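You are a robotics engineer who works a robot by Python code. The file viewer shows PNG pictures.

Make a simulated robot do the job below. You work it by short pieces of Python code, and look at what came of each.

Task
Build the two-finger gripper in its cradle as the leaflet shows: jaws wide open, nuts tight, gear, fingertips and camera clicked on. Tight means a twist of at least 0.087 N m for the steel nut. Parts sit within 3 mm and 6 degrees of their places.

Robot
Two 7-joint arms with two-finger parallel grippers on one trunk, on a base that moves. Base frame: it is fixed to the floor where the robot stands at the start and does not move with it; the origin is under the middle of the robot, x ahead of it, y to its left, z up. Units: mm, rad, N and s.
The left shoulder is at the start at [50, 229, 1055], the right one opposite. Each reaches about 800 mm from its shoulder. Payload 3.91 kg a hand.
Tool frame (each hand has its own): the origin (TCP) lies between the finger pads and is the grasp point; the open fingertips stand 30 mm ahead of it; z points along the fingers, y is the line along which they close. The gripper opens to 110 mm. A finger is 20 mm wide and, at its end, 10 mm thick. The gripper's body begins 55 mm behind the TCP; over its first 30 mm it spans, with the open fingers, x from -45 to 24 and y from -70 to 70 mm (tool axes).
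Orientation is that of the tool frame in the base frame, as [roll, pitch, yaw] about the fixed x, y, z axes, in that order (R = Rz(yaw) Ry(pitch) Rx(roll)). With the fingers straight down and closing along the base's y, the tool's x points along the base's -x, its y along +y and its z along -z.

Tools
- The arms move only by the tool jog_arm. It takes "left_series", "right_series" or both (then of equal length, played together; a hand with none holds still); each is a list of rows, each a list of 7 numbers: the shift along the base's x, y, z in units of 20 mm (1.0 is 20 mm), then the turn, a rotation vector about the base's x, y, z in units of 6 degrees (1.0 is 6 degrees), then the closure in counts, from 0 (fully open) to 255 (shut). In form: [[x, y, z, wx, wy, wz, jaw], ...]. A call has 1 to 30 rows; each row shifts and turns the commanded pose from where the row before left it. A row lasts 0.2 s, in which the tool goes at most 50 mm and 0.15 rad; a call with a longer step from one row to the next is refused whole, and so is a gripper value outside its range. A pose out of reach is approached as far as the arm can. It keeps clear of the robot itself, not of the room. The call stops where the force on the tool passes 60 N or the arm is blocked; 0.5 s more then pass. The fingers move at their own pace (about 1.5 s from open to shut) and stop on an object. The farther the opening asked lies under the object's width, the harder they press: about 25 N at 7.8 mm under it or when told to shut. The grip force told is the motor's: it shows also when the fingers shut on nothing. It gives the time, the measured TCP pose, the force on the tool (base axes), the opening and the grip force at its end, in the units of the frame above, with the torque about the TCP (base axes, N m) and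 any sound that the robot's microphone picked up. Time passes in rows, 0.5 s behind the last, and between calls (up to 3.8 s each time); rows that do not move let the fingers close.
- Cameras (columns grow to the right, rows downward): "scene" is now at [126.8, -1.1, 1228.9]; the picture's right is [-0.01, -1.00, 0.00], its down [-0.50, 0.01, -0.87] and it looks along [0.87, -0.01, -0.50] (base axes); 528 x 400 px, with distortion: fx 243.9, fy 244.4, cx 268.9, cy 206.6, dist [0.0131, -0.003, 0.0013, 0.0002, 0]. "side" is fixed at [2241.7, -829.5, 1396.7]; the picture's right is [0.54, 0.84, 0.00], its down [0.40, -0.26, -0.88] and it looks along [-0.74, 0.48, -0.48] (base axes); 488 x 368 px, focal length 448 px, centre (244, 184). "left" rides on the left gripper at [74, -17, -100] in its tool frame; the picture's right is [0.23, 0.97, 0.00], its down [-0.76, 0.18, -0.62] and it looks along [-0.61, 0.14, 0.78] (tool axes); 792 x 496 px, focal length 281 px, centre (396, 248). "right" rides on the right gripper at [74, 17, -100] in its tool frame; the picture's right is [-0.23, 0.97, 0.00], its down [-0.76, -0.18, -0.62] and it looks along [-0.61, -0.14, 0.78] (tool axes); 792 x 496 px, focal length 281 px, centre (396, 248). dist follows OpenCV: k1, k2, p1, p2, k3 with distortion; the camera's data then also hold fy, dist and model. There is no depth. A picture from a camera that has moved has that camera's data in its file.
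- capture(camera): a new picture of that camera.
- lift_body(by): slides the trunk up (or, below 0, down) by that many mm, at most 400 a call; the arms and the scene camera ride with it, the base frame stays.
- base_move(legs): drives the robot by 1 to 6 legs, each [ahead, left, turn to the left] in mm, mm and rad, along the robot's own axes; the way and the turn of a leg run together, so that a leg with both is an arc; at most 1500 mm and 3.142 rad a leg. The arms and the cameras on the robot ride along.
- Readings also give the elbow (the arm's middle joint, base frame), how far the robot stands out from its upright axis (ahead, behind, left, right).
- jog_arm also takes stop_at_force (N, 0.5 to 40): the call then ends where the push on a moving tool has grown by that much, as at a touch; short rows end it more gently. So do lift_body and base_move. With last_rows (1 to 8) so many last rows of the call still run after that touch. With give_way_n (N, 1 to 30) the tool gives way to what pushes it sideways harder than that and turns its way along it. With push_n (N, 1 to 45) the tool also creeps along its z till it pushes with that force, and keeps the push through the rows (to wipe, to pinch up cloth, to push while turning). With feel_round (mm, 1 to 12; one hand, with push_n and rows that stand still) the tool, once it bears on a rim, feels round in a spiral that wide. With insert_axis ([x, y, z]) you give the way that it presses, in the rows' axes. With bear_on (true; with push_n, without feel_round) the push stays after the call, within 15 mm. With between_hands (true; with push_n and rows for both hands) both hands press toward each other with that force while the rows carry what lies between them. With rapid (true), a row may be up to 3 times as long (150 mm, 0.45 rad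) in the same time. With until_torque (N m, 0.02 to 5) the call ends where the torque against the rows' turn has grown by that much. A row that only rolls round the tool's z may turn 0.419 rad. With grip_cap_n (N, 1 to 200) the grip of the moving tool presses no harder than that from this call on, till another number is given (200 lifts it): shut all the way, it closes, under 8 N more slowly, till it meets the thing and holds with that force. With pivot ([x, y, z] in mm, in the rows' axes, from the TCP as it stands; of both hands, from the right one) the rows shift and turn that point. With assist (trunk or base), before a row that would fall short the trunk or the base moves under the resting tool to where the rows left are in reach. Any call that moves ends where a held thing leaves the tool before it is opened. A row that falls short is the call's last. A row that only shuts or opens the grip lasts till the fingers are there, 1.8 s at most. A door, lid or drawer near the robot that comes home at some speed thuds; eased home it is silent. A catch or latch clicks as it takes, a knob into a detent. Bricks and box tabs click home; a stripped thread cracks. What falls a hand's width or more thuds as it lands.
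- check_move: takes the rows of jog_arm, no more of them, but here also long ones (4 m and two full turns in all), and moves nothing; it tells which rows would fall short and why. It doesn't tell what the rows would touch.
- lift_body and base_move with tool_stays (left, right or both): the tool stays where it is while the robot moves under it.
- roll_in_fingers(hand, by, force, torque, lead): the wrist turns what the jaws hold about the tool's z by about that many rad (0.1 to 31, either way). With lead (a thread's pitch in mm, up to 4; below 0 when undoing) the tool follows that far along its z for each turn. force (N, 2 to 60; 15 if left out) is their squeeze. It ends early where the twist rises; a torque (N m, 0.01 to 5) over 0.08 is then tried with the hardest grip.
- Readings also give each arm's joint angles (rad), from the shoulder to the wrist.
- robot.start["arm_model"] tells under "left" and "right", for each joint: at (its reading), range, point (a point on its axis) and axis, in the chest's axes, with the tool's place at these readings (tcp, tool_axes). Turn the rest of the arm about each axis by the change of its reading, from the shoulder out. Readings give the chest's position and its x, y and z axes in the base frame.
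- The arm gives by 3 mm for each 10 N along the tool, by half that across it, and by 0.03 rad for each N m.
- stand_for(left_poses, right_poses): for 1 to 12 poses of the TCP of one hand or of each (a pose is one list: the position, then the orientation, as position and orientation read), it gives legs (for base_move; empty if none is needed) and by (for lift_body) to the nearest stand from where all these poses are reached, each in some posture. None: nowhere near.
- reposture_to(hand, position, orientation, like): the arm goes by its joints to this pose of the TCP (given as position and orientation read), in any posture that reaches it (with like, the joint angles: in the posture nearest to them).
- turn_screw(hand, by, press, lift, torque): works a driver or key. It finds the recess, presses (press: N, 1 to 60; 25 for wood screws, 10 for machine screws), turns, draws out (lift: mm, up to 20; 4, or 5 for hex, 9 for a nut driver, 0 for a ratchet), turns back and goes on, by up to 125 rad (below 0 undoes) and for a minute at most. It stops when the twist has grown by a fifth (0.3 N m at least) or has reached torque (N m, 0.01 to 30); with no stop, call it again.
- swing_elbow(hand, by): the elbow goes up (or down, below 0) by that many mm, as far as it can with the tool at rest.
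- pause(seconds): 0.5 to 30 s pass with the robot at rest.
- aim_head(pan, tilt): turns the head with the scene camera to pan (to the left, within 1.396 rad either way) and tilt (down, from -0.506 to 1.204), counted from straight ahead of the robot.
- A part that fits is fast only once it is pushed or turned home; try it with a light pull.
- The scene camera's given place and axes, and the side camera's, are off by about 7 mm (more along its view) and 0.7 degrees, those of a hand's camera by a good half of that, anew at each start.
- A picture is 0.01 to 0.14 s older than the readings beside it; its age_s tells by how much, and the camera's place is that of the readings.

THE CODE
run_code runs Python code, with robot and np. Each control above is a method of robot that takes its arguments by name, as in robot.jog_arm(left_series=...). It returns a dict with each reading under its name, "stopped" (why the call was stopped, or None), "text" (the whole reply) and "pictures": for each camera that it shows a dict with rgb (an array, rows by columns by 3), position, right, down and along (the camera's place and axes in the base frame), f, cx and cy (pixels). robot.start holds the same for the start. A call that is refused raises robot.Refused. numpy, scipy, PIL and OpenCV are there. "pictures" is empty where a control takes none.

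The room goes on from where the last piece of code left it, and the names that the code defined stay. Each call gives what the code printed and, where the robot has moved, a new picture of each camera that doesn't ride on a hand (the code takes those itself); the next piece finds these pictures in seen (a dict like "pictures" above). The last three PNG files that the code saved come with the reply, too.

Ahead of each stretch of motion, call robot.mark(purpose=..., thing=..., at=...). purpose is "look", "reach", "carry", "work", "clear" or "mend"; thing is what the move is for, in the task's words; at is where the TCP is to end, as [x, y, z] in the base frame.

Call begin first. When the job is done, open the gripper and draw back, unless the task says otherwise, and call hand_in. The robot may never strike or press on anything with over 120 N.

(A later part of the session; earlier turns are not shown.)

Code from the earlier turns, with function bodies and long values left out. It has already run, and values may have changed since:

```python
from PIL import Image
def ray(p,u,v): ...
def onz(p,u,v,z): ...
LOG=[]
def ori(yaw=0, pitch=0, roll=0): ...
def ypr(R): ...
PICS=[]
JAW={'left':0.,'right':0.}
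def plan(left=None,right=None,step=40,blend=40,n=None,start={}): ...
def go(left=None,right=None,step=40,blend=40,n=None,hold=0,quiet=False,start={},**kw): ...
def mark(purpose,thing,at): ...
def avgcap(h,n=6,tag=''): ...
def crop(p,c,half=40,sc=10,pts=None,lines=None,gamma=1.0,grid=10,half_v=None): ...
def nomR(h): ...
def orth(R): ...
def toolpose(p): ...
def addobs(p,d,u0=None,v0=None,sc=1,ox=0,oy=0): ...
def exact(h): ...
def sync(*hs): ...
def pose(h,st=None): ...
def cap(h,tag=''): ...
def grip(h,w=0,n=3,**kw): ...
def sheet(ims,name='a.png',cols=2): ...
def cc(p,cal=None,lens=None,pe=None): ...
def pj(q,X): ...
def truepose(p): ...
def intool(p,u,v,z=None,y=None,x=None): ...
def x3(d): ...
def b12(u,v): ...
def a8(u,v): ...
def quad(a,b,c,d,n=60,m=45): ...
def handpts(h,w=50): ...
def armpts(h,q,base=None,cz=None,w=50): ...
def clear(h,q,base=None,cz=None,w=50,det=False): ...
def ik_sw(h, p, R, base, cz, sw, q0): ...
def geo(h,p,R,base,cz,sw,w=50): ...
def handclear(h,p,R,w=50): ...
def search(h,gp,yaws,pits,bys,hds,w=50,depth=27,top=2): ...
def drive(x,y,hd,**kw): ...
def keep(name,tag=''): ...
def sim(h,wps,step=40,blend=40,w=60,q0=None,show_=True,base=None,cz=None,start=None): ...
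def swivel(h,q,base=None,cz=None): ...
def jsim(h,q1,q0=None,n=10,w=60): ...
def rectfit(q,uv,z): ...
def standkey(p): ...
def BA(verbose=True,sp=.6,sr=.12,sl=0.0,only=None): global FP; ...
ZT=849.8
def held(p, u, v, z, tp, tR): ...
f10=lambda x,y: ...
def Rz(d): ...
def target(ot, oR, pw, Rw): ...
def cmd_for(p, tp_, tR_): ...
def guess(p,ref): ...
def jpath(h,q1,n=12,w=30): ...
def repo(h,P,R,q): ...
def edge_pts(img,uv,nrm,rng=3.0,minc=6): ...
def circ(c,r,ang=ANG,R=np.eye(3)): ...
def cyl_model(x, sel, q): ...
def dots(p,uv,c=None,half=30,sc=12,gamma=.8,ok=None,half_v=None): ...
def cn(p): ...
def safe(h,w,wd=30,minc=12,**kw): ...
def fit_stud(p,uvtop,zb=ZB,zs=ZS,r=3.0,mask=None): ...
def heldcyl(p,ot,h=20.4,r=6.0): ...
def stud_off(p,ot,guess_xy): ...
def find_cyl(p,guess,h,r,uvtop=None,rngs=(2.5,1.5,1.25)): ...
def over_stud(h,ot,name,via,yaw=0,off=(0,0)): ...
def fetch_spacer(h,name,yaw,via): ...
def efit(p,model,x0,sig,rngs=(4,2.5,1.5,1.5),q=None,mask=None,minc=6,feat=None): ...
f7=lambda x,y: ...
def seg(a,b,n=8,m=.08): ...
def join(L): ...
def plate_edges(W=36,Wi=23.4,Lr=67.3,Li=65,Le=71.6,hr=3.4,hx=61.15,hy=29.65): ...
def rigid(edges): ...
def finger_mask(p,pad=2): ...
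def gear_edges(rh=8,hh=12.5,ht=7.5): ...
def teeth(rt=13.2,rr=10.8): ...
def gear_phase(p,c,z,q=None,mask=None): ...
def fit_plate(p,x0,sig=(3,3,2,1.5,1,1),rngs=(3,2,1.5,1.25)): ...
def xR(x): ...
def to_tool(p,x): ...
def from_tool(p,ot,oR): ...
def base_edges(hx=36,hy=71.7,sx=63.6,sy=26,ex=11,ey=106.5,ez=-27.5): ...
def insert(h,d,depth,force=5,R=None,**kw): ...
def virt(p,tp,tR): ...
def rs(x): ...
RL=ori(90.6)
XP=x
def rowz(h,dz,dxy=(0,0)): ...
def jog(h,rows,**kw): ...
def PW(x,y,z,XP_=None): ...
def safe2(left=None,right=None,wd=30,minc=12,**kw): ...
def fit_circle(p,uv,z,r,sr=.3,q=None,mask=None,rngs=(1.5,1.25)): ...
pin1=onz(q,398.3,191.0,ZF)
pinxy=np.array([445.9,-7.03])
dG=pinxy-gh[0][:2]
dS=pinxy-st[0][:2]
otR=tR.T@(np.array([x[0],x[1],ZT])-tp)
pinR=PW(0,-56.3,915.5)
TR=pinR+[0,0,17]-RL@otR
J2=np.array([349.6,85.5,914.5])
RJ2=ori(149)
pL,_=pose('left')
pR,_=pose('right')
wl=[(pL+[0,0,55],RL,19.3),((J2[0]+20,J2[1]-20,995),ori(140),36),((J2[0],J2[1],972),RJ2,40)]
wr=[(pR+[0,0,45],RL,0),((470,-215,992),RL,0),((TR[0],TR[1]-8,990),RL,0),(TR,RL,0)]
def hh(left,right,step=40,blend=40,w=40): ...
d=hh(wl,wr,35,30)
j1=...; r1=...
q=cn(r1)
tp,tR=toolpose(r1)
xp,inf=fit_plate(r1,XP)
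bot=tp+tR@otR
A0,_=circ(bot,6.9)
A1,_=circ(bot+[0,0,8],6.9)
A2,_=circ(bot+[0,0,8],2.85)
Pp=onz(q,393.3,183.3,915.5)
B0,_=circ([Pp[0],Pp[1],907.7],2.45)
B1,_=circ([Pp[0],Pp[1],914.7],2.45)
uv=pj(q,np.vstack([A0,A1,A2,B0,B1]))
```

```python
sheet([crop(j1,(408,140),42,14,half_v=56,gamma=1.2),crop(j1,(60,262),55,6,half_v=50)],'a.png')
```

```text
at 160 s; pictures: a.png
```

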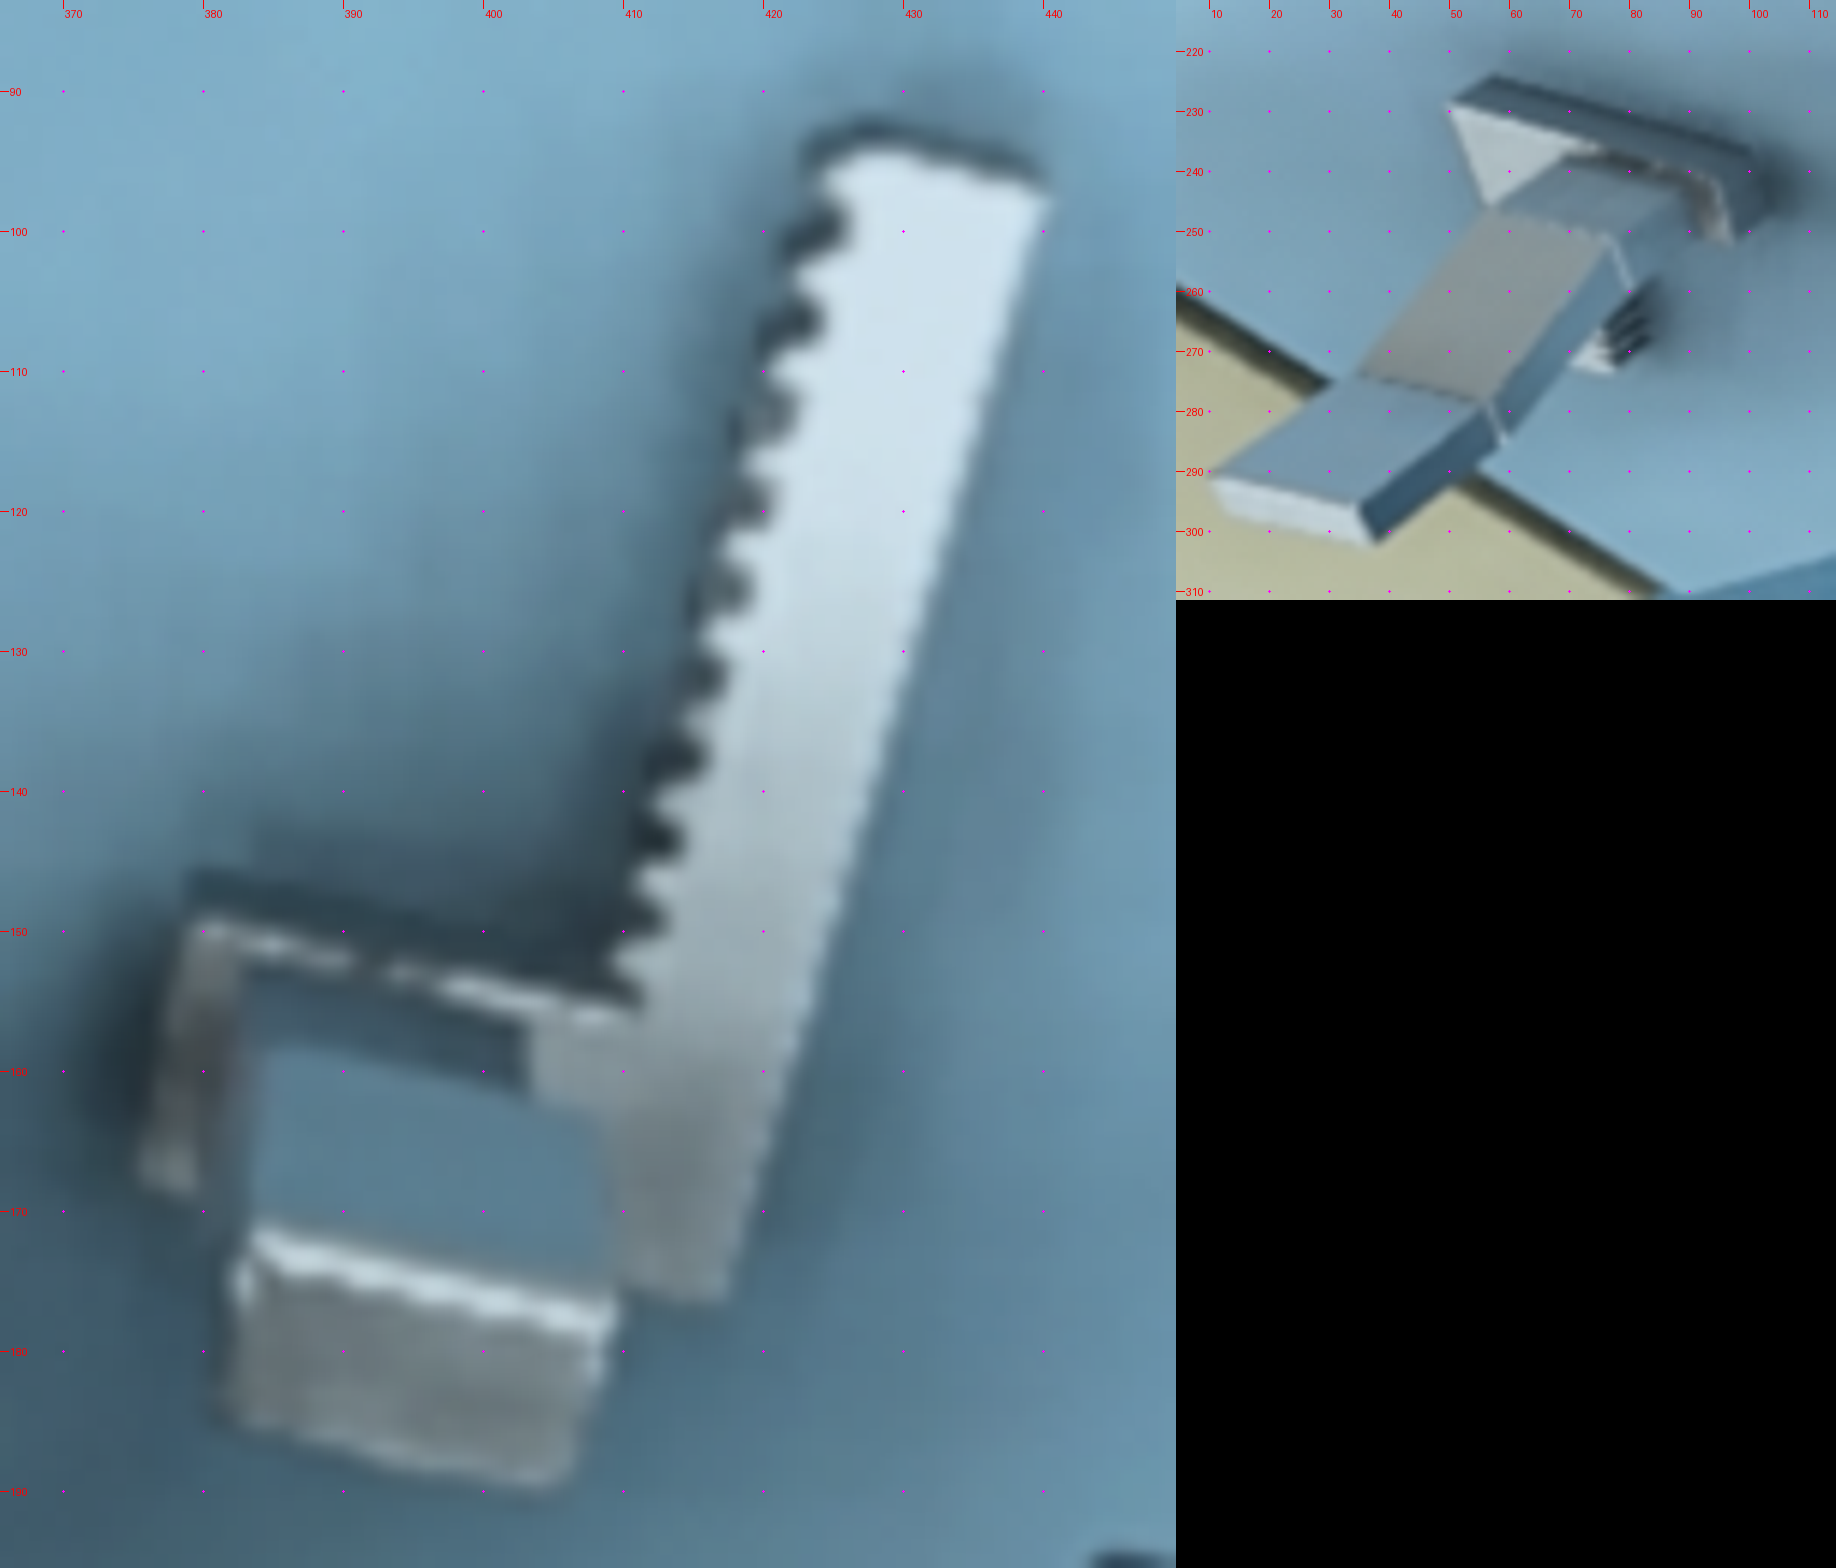

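```python
q=cn(j1);z=ZT+7
A_=onz(q,417.4,176.6,z);B_=onz(q,440.6,97.0,z);e1=(B_-A_);Lr=np.linalg.norm(e1);e1/=Lr;e2=np.cross([0,0,1],e1)
print(A_,B_,Lr,np.degrees(np.arctan2(e1[1],e1[0])))
loc=lambda P:np.array([(P-A_)@e1,(P-A_)@e2,P[2]-ZT]).round(2)
for n,uv in dict(D=(375.2,168.0),E=(379.0,148.6),root=(411.4,154.8),root9=(426,99.3),postfoot=(403.4,156.2),postfoot2=(382.8,151.8)).items(): print(n,loc(onz(q,*uv,z)))
for uv in[(409,152.2),(410.6,146.6),(411.8,141),(413.6,135),(415.2,128.8),(416.7,122.6),(418.4,116.3),(420,109.9),(421.8,103.2),(423.6,96.2)]: print('tooth',loc(onz(q,*uv,z)))
for zz in(913,915,917):
    print(zz,[loc(onz(q,*uv,zz)) for uv in[(383.2,170.8),(409.9,176.2),(406,190.3),(380.5,185)]])
# jaw1 seen from the back
A1=onz(q,49.5,228.3,z);D1=onz(q,95,241.5,z);print(A1,D1,np.linalg.norm(D1-A1),np.degrees(np.arctan2(*(D1-A1)[1::-1]))-90)
f2=(D1-A1)/np.linalg.norm(D1-A1);f1=np.cross(f2,[0,0,1])
def onplane(q,uv,P0,n):
    o,d=ray(q,*uv);return o+d*((P0-o)@n)/(d@n)
for uv in[(92,244),(95,251),(77,250.5),(80.5,259.5),(56,278),(59,285.5),(34.5,295.5),(37.8,302)]:
    P=onplane(q,uv,A1+30.8*f2,f2);print(uv,((P-A1)@f1).round(1),(P[2]-ZT).round(1))
```

```text
[318.76  76.82 856.8 ] [370.38  46.34 856.8 ] 59.94320736750433 -30.558492227142096
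D [-0.24 35.01  7.  ]
E [15.76 34.87  7.  ]
root [16.49  9.39  7.  ]
root9 [56.38  9.39  7.  ]
postfoot [14.06 15.2   7.  ]
postfoot2 [13.96 31.55  7.  ]
tooth [18.07 11.72  7.  ]
tooth [22.52 11.59  7.  ]
tooth [26.8  11.77  7.  ]
tooth [31.35 11.58  7.  ]
tooth [35.88 11.57  7.  ]
tooth [40.28 11.63  7.  ]
tooth [44.66 11.58  7.  ]
tooth [48.98 11.6   7.  ]
tooth [53.39 11.55  7.  ]
tooth [57.86 11.55  7.  ]
913 [array([23.64, 31.33, 63.2 ]), array([23.77, 14.92, 63.2 ]), array([14.11, 14.95, 63.2 ]), array([14.2 , 31.19, 63.2 ])]
915 [array([24.52, 31.43, 65.2 ]), array([24.65, 15.23, 65.2 ]), array([15.11, 15.26, 65.2 ]), array([15.2, 31.3, 65.2])]
917 [array([25.4 , 31.54, 67.2 ]), array([25.53, 15.55, 67.2 ]), array([16.11, 15.58, 67.2 ]), array([16.2 , 31.41, 67.2 ])]
[374.88 415.7  856.8 ] [350.27 390.45 856.8 ] 35.25521614793849 -224.25836863107102
(92, 244) 7.0 5.5
(95, 251) 18.2 4.1
(77, 250.5) 1.8 21.0
(80.5, 259.5) 15.0 20.2
(56, 278) 14.7 45.2
(59, 285.5) 25.5 45.1
(34.5, 295.5) 15.7 64.7
(37.8, 302) 25.1 64.5
at 160 s; pictures: none, as the robot has not moved
```

```python
JA2=A_.copy();JA2[2]=ZT;JE1,JE2=e1.copy(),e2.copy()
pR,RR_=pose('right');print(pR)
T=pR+[1.6,-1.1,-13.6]
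mark('carry','red ring',T-[0,0,9.5])
r=go(right=[(T,RL,0)],n=3)
r2=avgcap('right',4,'pinR2')
q=cn(r2);tp,tR=toolpose(r2)
xp2,inf=fit_plate(r2,xp);pp=PW(0,-56.3,xp2[2]-1,xp2);print(xp2.round(2),inf['n'],inf['mad'],'pin from plate',pp)
bot=tp+tR@otR;print('ring bottom',bot)
A0,_=circ(bot,6.9);A1,_=circ(bot+[0,0,8],6.9);A2,_=circ(bot+[0,0,8],2.85);B1,_=circ(pp,1.7)
uv=pj(q,np.vstack([A0,A1,A2,B1]))
sheet([dots(r2,uv[::2],c=(394,195),half=28,sc=15),dots(r2,inf['uv'],c=(396,190),half=70,sc=6,ok=inf['ok'])])
```

```text
[ 447.08 -116.99  965.64]
right pos [ 447.2 -118.   952.5] ypr [90.56  0.11 -0.38] F [0.1 0.8 0.5] T [-0.03 -0.05  0.04] w 12.5 gf 18.3 elb [ 291. -360. 1228.] q [1.703, 0.635, -1.929, 1.834, -1.541, 1.272, 2.634]
t 160.8 stopped None base [26.5  67.11 -0.1 ] chest z 1201.3 {"right joints allow a turn about the tool's z of": [0.349, -5.585]}
[446.7  -66.37 916.67  90.67   0.36   0.37] 52 0.21 pin from plate [ 447.35 -122.66  915.67]
ring bottom [ 446.82 -123.68  918.65]
at 161 s; pictures: scene, side, a.png
```

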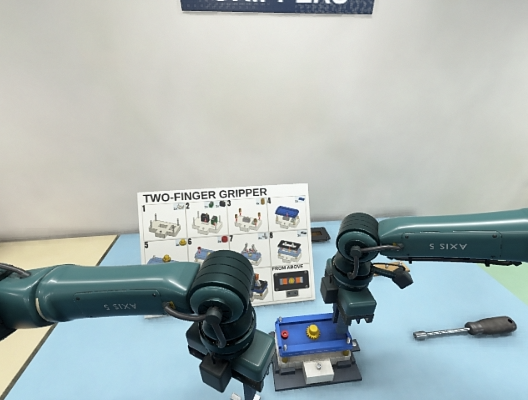

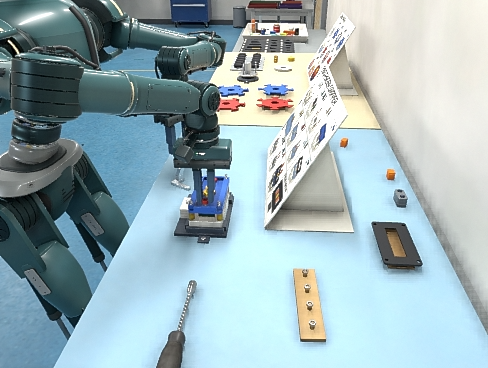

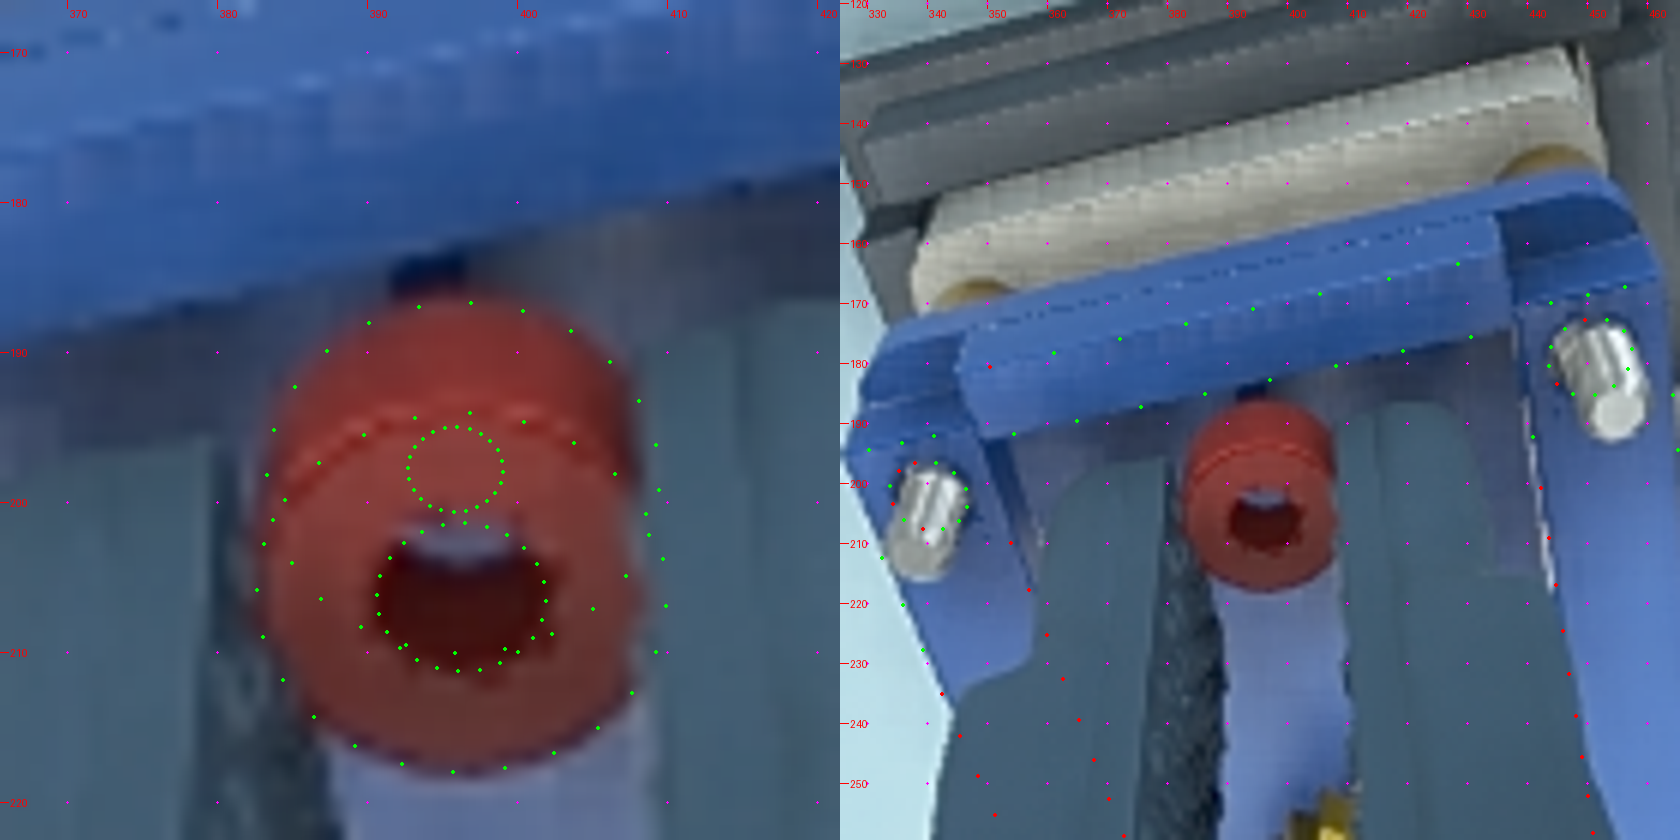

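```python
xp3,inf=fit_plate(r2,np.r_[xp2[:3],90.68,0,0],sig=(3,3,2,.2,.15,.15));pp=PW(0,-56.3,xp3[2]-1,xp3);print(xp3.round(2),inf['mad'],pp-bot)
d=np.array([pp[0]-bot[0]-0.2,pp[1]-bot[1]-0.1]);print(d)
if np.abs(d).max()<1.5:
    r=insert('right',d,13,force=4)
    tp,tR=pose('right');print('ring bottom',tp+tR@otR)
    r3=avgcap('right',3,'ring2 on');sheet([crop(r3,(396,200),70,7)])
```

```text
[446.71 -66.14 916.51  90.58   0.01   0.05] 0.21 [ 0.45  1.24 -3.14]
[0.25 1.14]
right pos [ 448.  -117.3  949.2] ypr [90.45  0.11 -0.38] F [-0.7 -0.1  0.2] T [-0.   -0.01 -0.01] w 12.5 gf 18.7 elb [ 291. -362. 1227.] q [1.695, 0.632, -1.929, 1.827, -1.548, 1.267, 2.634]
t 162.2 stopped stopped in row 5 (right hand): the force on the tool changed by as much as was asked; the commanded pose now lies on the row's line, as far along as the tool got base [26.5  67.11 -0.1 ] chest z 1201.3 {"right joints allow a turn about the tool's z of": [0.349, -5.585], 'stopped in row 5 (right hand)': "the force on the tool changed by as much as was asked; the commanded pose now lies on the row's line, as far along as the tool got"}
went [ 1.45  1.5  -3.64] [90.77 -0.04 -0.29]
ring bottom [ 448.25 -122.18  915.02]
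at 162 s; pictures: scene, side, a.png
```

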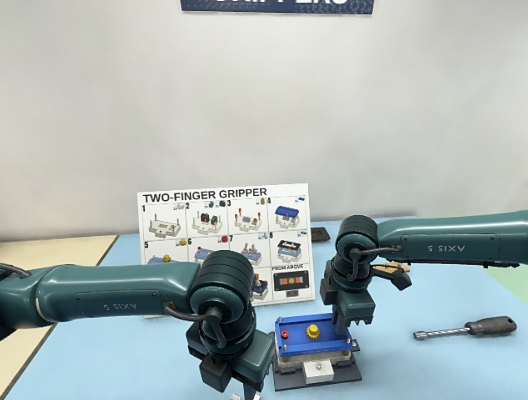

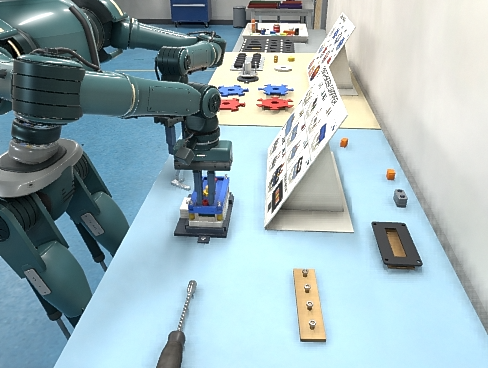

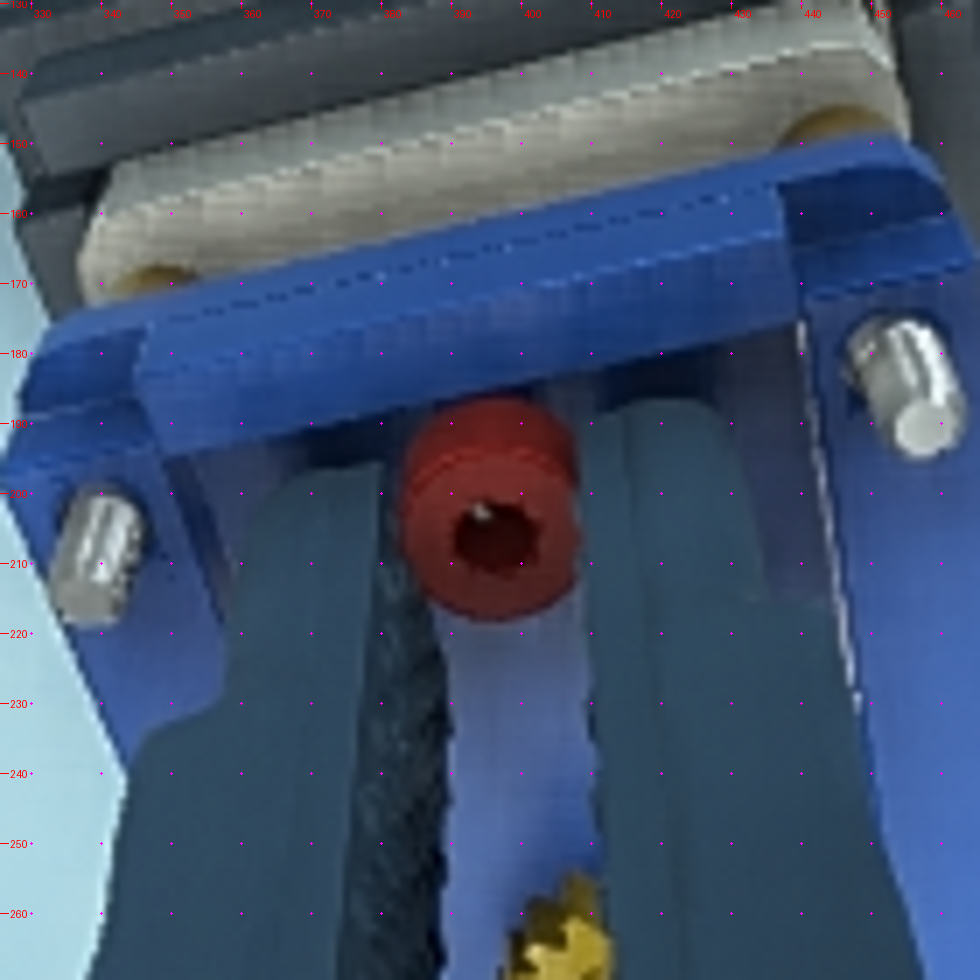

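```python
tp,tR=toolpose(r3);bot=tp+tR@otR;q=cn(r3)
xp3,inf=fit_plate(r3,np.r_[xp3[:3]+[1,0,0],90.68,0,0],sig=(3,3,2,.2,.15,.15));pp=PW(0,-56.3,xp3[2]-1,xp3);print(xp3.round(2),inf['mad'],pp-bot)
ct,rr,m=fit_circle(r3,(396.2,205.8),bot[2]+8,2.85);print('hole top',ct,rr,m,'bot',bot)
A0,_=circ(bot,2.85);A2,_=circ(bot+[0,0,8],2.85);B1,_=circ(pp,1.7);A1,_=circ(bot+[0,0,8],6.9)
uv=pj(q,np.vstack([A0,A1,A2,B1]))
sheet([dots(r3,uv[::2],c=(395,203),half=18,sc=22),crop(r3,(395,203),18,22,gamma=.7)])
for l in LOG[-1:]: print(l['right_contact_force'],l.get('right_mean force'))
```

```text
[447.27 -65.47 916.93  90.6    0.     0.03] 0.24 [-0.39  0.42  0.91]
hole top [ 448.23 -122.15  923.02] 3.0259614813985993 0.13 bot [ 448.25 -122.18  915.02]
[-0.3, -0.6, 0.2] None
at 162 s; pictures: a.png
```

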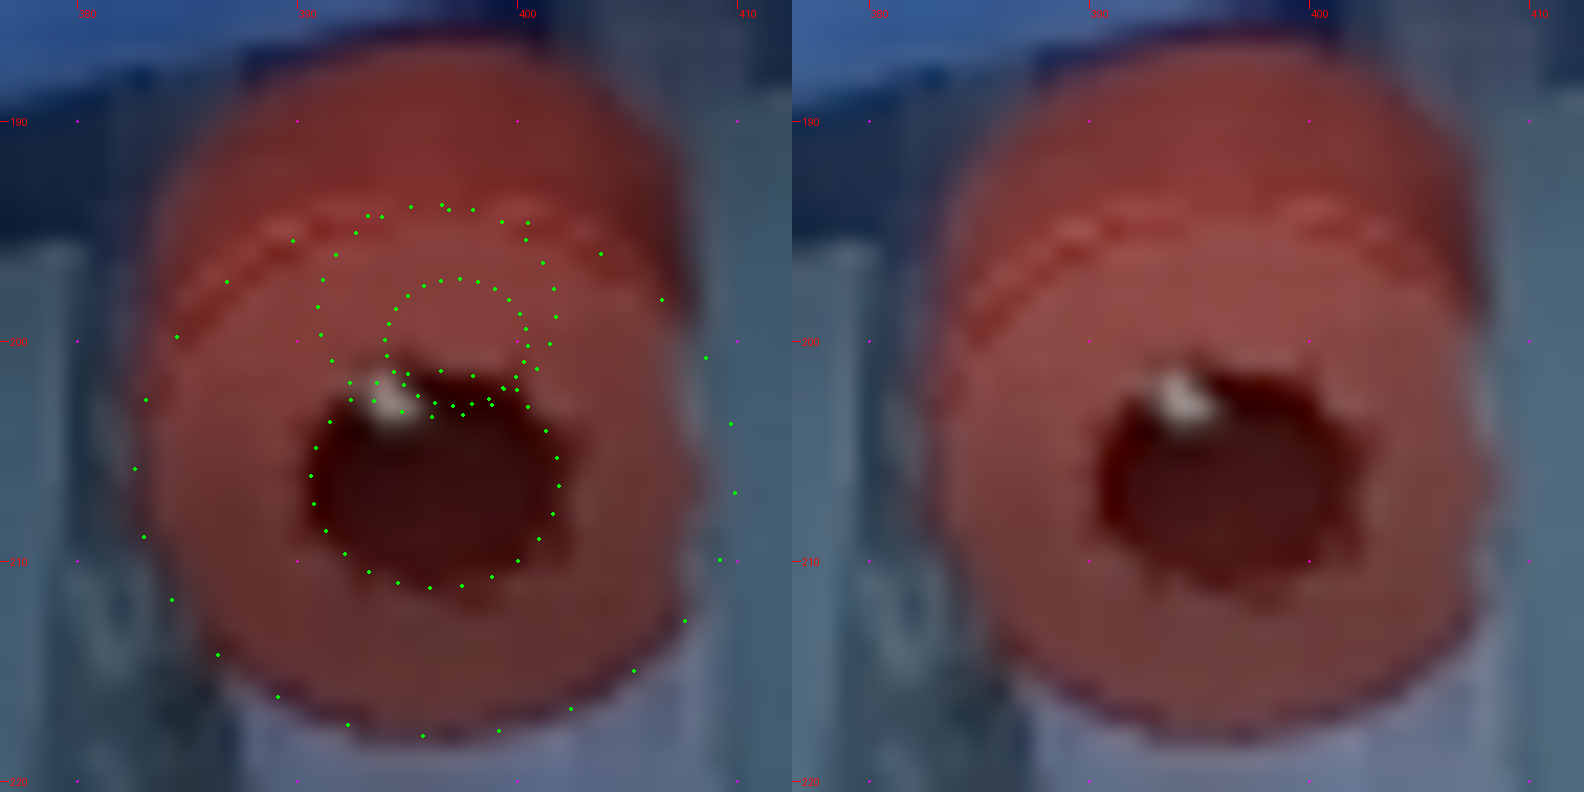

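```python
r=insert('right',(-0.35,0.35),9.5,force=7)
tp,tR=pose('right');print('ring bottom',tp+tR@otR)
r3=avgcap('right',3,'ring2 on');sheet([crop(r3,(396,200),70,7)])
```

```text
right pos [ 447.9 -117.1  949.1] ypr [90.56  0.11 -0.38] F [-0.6  0.   0.5] T [-0.01 -0.02  0.03] w 12.5 gf 17.6 elb [ 291. -362. 1227.] q [1.693, 0.632, -1.927, 1.827, -1.548, 1.269, 2.634]
t 163.6 stopped stopped in row 4 (right hand): the force on the tool changed by as much as was asked; the commanded pose now lies on the row's line, as far along as the tool got base [26.5  67.11 -0.1 ] chest z 1201.2 {"right joints allow a turn about the tool's z of": [0.349, -5.585], 'stopped in row 4 (right hand)': "the force on the tool changed by as much as was asked; the commanded pose now lies on the row's line, as far along as the tool got"}
went [-0.11  0.12 -0.08] [90.79 -0.02 -0.28]
ring bottom [ 448.14 -122.05  914.94]
at 164 s; pictures: scene, side, a.png
```

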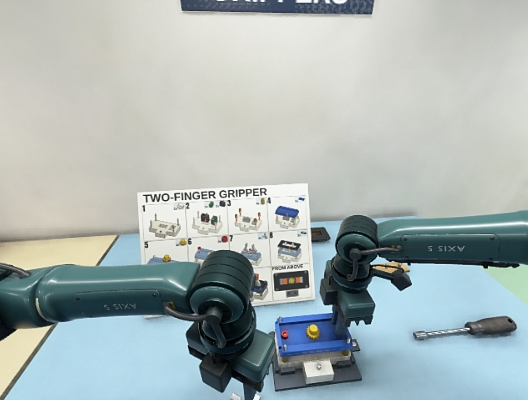

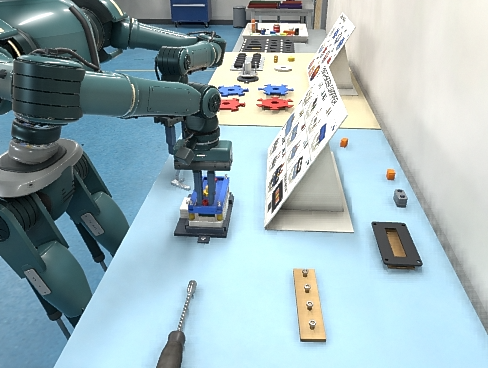

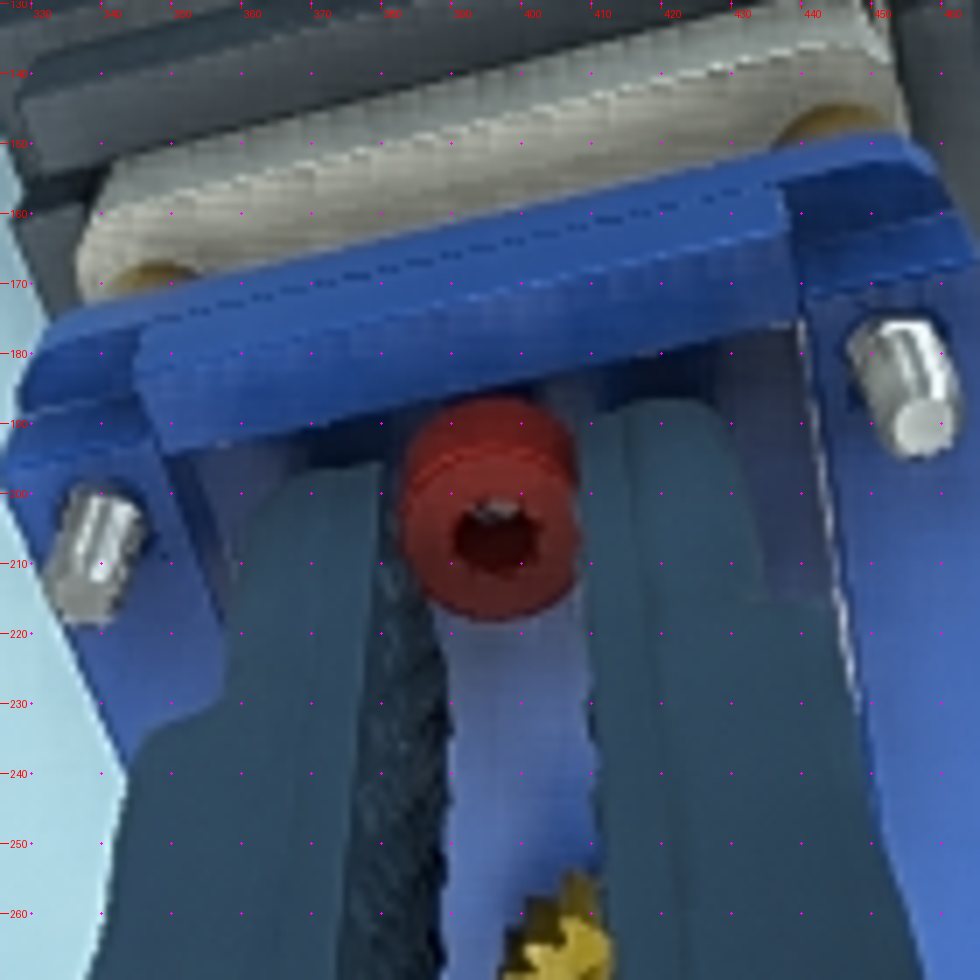

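```python
q=cn(r1);xa,inf=fit_plate(r1,np.r_[xp[:3],90.62,0,0],sig=(3,3,2,.1,.1,.1));print(xa.round(2),inf['mad'])
zf=xa[2]-9
def pin_model(x,sel,q):
    c=np.array([x[0],x[1],0.]);v=q['position'][:2]-c[:2];a=np.arctan2(v[1],v[0])
    a0,b0=circ(c+[0,0,zf],x[2],a+np.linspace(-1.5,1.5,15));return a0,b0,0
x,inf=efit(r1,pin_model,[448.7,-121.5,2.55],[1,1,.15],q=q,rngs=(1.5,1.25),minc=3);print(x,inf['n'],inf['mad'],'rel plate',Rz(90-xa[3])@(np.r_[x[:2],0]-np.r_[xa[:2],0]))
relpin=Rz(90-xa[3])@(np.r_[x[:2],0]-np.r_[xa[:2],0])
tp,tR=toolpose(r3);bot=tp+tR@otR
xb,inf2=fit_plate(r3,np.r_[xp3[:3],90.62,0,0],sig=(3,3,2,.1,.1,.1));print(xb.round(2),inf2['mad'],PW(relpin[0],relpin[1],xb[2]-1,xb)-bot)
sheet([dots(r1,inf['uv'],c=(393,181),half=12,sc=30,gamma=1),crop(r3,(396,203),12,30,gamma=.7),crop(PICS[63],(400,213),12,30,gamma=.7),crop(PICS[46],(435,86),12,30)])
```

```text
[448.33 -65.16 915.47  90.64   0.01   0.  ] 0.22
[ 449.   -121.16    2.49] 15 0.11 rel plate [  0.05 -56.     0.  ]
[447.17 -65.43 916.91  90.61  -0.     0.01] 0.34 [-0.33  0.63  0.97]
at 164 s; pictures: a.png
```

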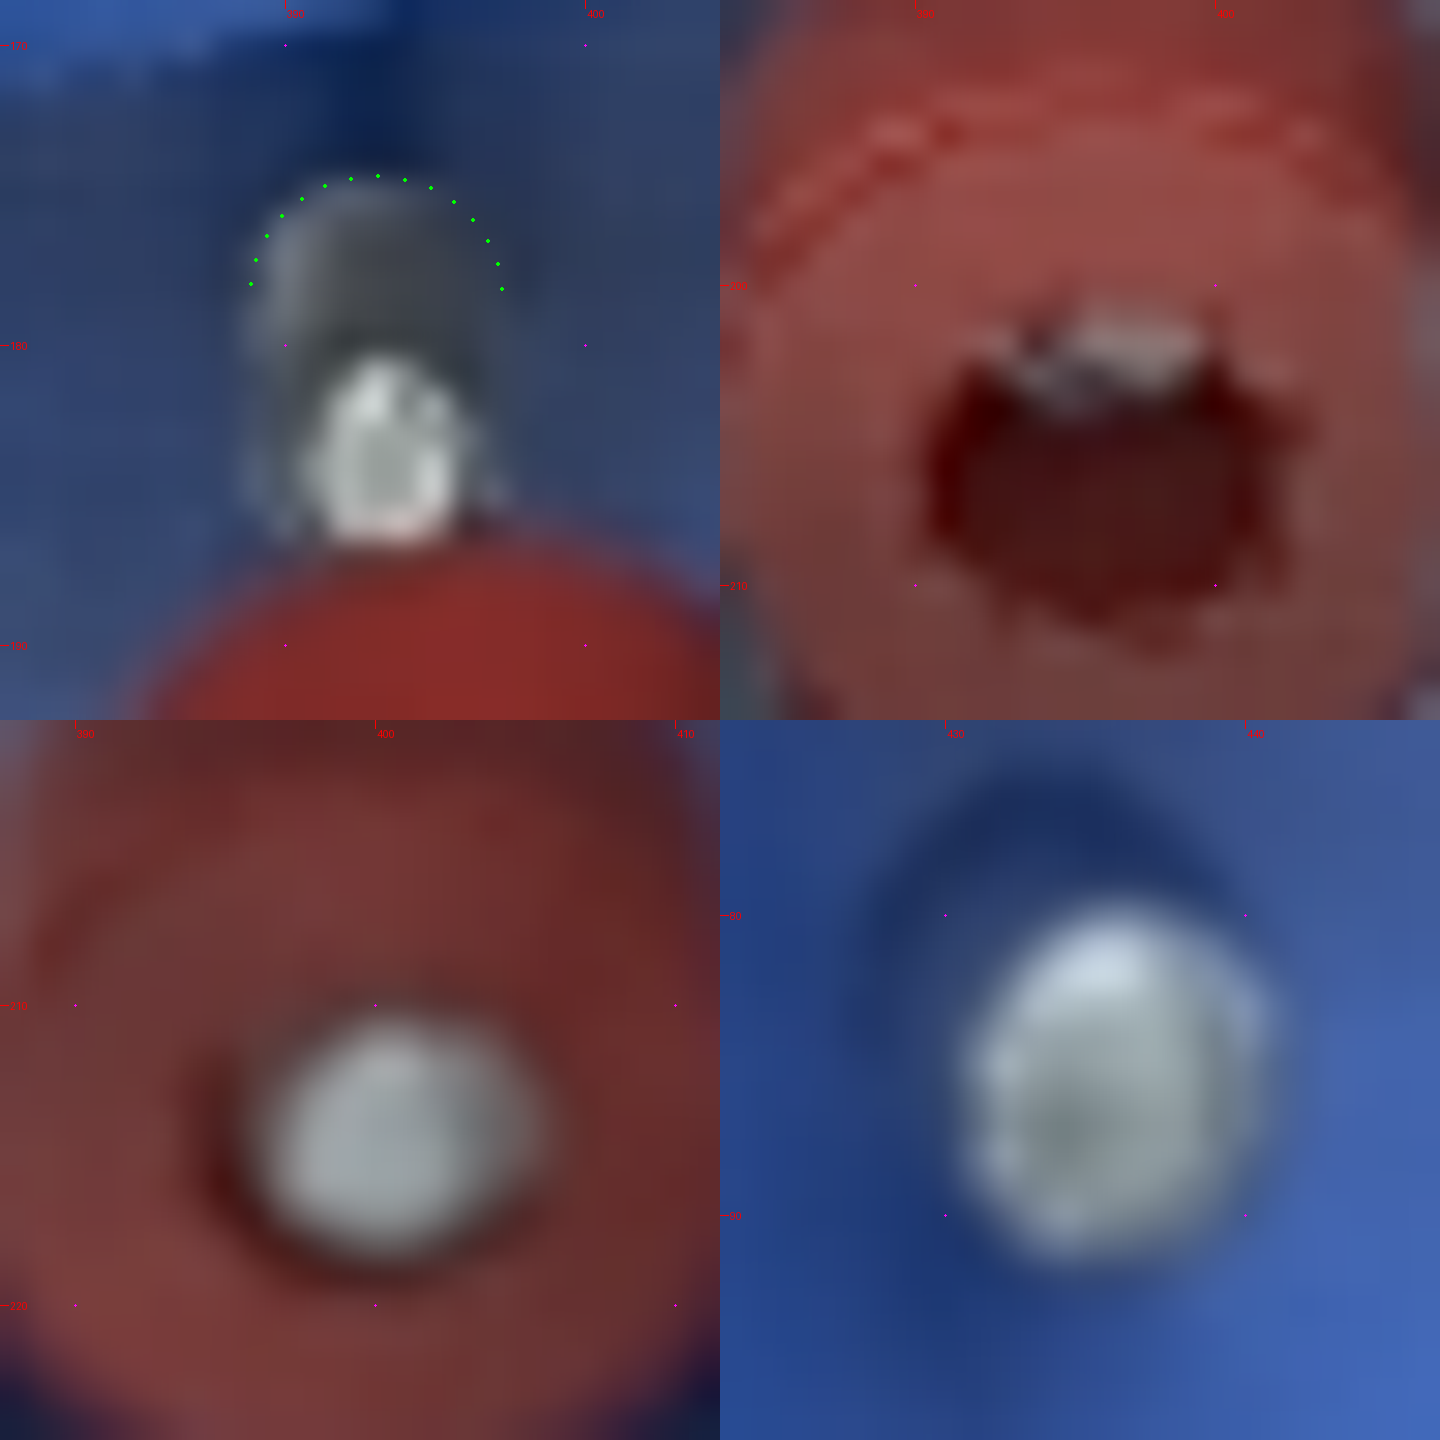

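```python
p0=pose('right')[0]
rows=[rowz('right',1.0,(-0.35,0.7)),rowz('right',-1.5),rowz('right',-2.5),rowz('right',-3),rowz('right',-4)]
r=jog('right',rows,stop_at_force=5)
tp,tR=pose('right');print('went',tp-p0,'ring bottom',tp+tR@otR)
r3=avgcap('right',3,'ring2 on');sheet([crop(r3,(396,200),70,7)])
```

```text
right pos [ 447.  -116.2  941.9] ypr [90.56  0.11 -0.38] F [-0.1 -0.5 -0.2] T [-0.02  0.04  0.  ] w 12.5 gf 18.3 elb [ 294. -362. 1220.] q [1.677, 0.625, -1.932, 1.824, -1.564, 1.257, 2.641]
t 165.5 stopped stopped in row 5 (right hand): the force on the tool changed by as much as was asked; the commanded pose now lies on the row's line, as far along as the tool got base [26.5  67.11 -0.1 ] chest z 1201.3 {"right joints allow a turn about the tool's z of": [0.349, -5.585], 'stopped in row 5 (right hand)': "the force on the tool changed by as much as was asked; the commanded pose now lies on the row's line, as far along as the tool got"}
went [-0.17  1.37 -8.7 ] ring bottom [ 447.94 -120.64  906.23]
at 165 s; pictures: scene, side, a.png
```

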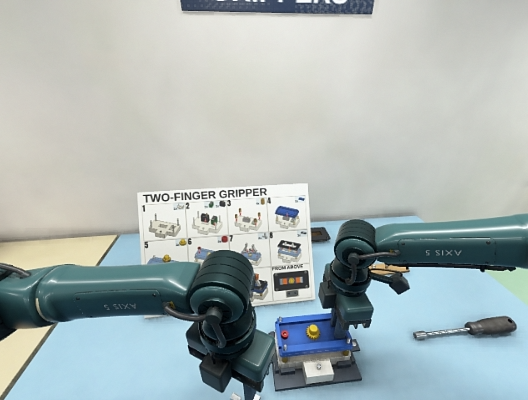

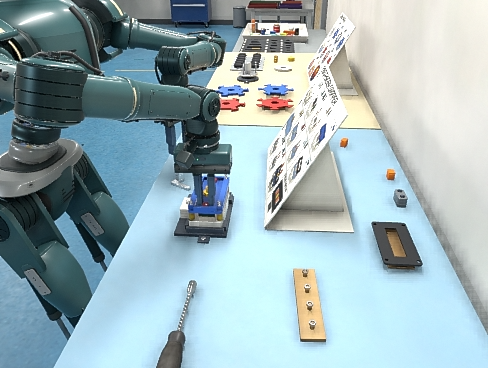

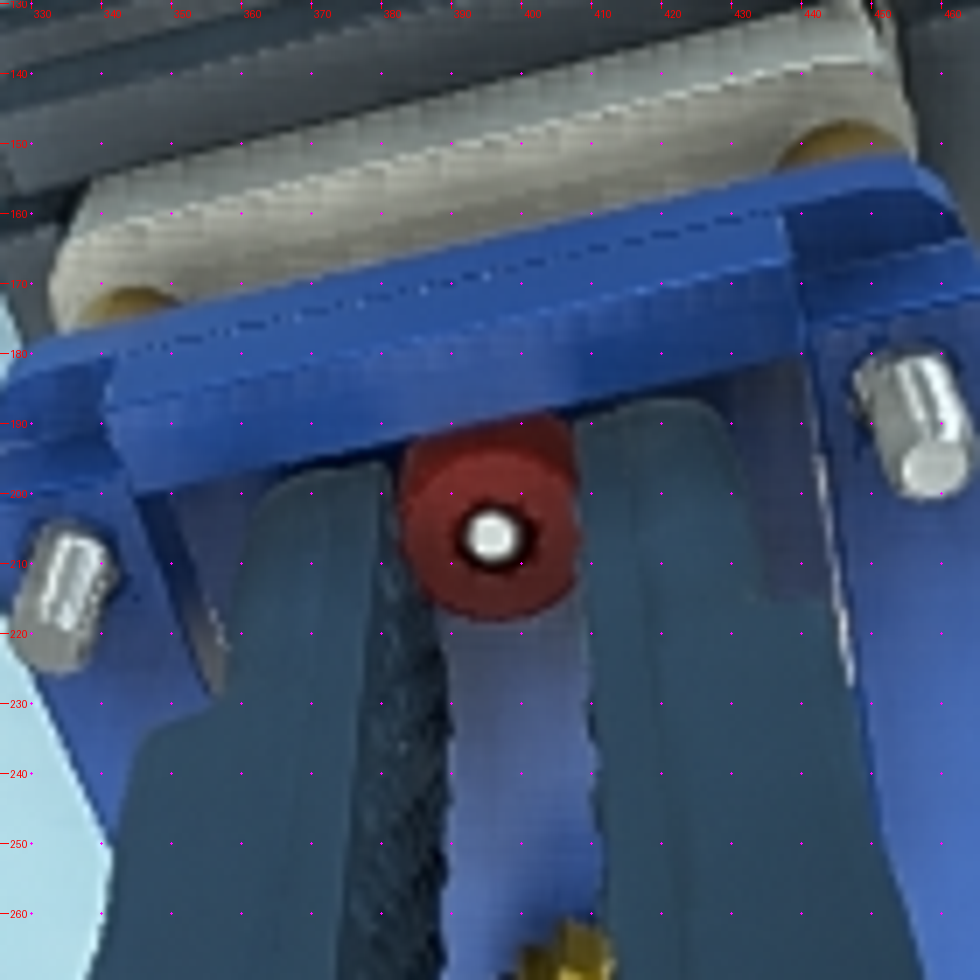

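```python
pR,_=pose('right');PARK=np.array([450,-330,1020.])
GJ=JA2+18*JE1+23.3*JE2+[0,0,55];RJ2=ori(np.degrees(np.arctan2(JE1[1],JE1[0]))+180);print(GJ,ypr(RJ2))
mark('clear','red ring',PARK)
grip('right',19,1)
sync('right');pR,_=pose('right')
wr=[(pR+[0,0,55],RL,19),(PARK,RL,60)]
wl=[(GJ+[0,0,35],RJ2,34),(GJ,RJ2,30)]
if safe2(left=wl,right=wr,step=35,blend=25) and hh(wl,wr,35,25).min()>25:
    mark('reach','jaw',GJ)
    r=go(left=wl,right=wr,step=35,blend=25)
    j2=avgcap('left',4,'jaw2b');sheet([Image.fromarray(j2['rgb']),crop(j2,(420,160),90,5)])
```

```text
[346.11  87.73 904.8 ] [149.44  -0.     0.  ]
right pos [ 447.  -116.2  941.8] ypr [90.56  0.11 -0.38] F [ 0.  -0.5  0.3] T [-0.01 -0.01  0.02] w 19.4 gf 0.0 elb [ 294. -362. 1220.] q [1.677, 0.625, -1.932, 1.824, -1.564, 1.257, 2.641]
t 166.0 stopped None base [26.5  67.11 -0.1 ] chest z 1201.3 {'left_mean force': [0.09, 0.02, 0.37], 'right_mean force': [-0.1, -0.04, -0.24], "right joints allow a turn about the tool's z of": [0.349, -5.585]}
left min clearance 182 at 1 q [ 1.18  0.47 -1.56  2.11 -1.96  1.6   1.19]
right min clearance 114 at 0 q [ 1.85  1.12 -1.91  1.72 -1.46  1.47  2.04]
11 rows: every row is in reach
left pos [347.2  86.4 903.4] ypr [149.46  -0.    -0.15] F [-1.  -0.   0.3] T [0.   0.01 0.06] w 30.3 gf 0.0 elb [ 368.  386. 1098.] q [1.168, 0.478, -1.567, 2.089, -1.972, 1.592, 1.175]
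right pos [ 450.3 -329.1 1018.6] ypr [90.33 -0.   -0.26] F [-0.6 -0.2  0.1] T [0. 0. 0.] w 59.5 gf 0.1 elb [ 176. -449. 1241.] q [1.836, 1.101, -1.913, 1.707, -1.466, 1.45, 2.044]
t 169.1 stopped None base [26.5  67.11 -0.1 ] chest z 1206.8 {"left joints allow a turn about the tool's z of": [4.189, -2.094], "right joints allow a turn about the tool's z of": [0.873, -5.061]}
at 169 s; pictures: scene, side, a.png
```

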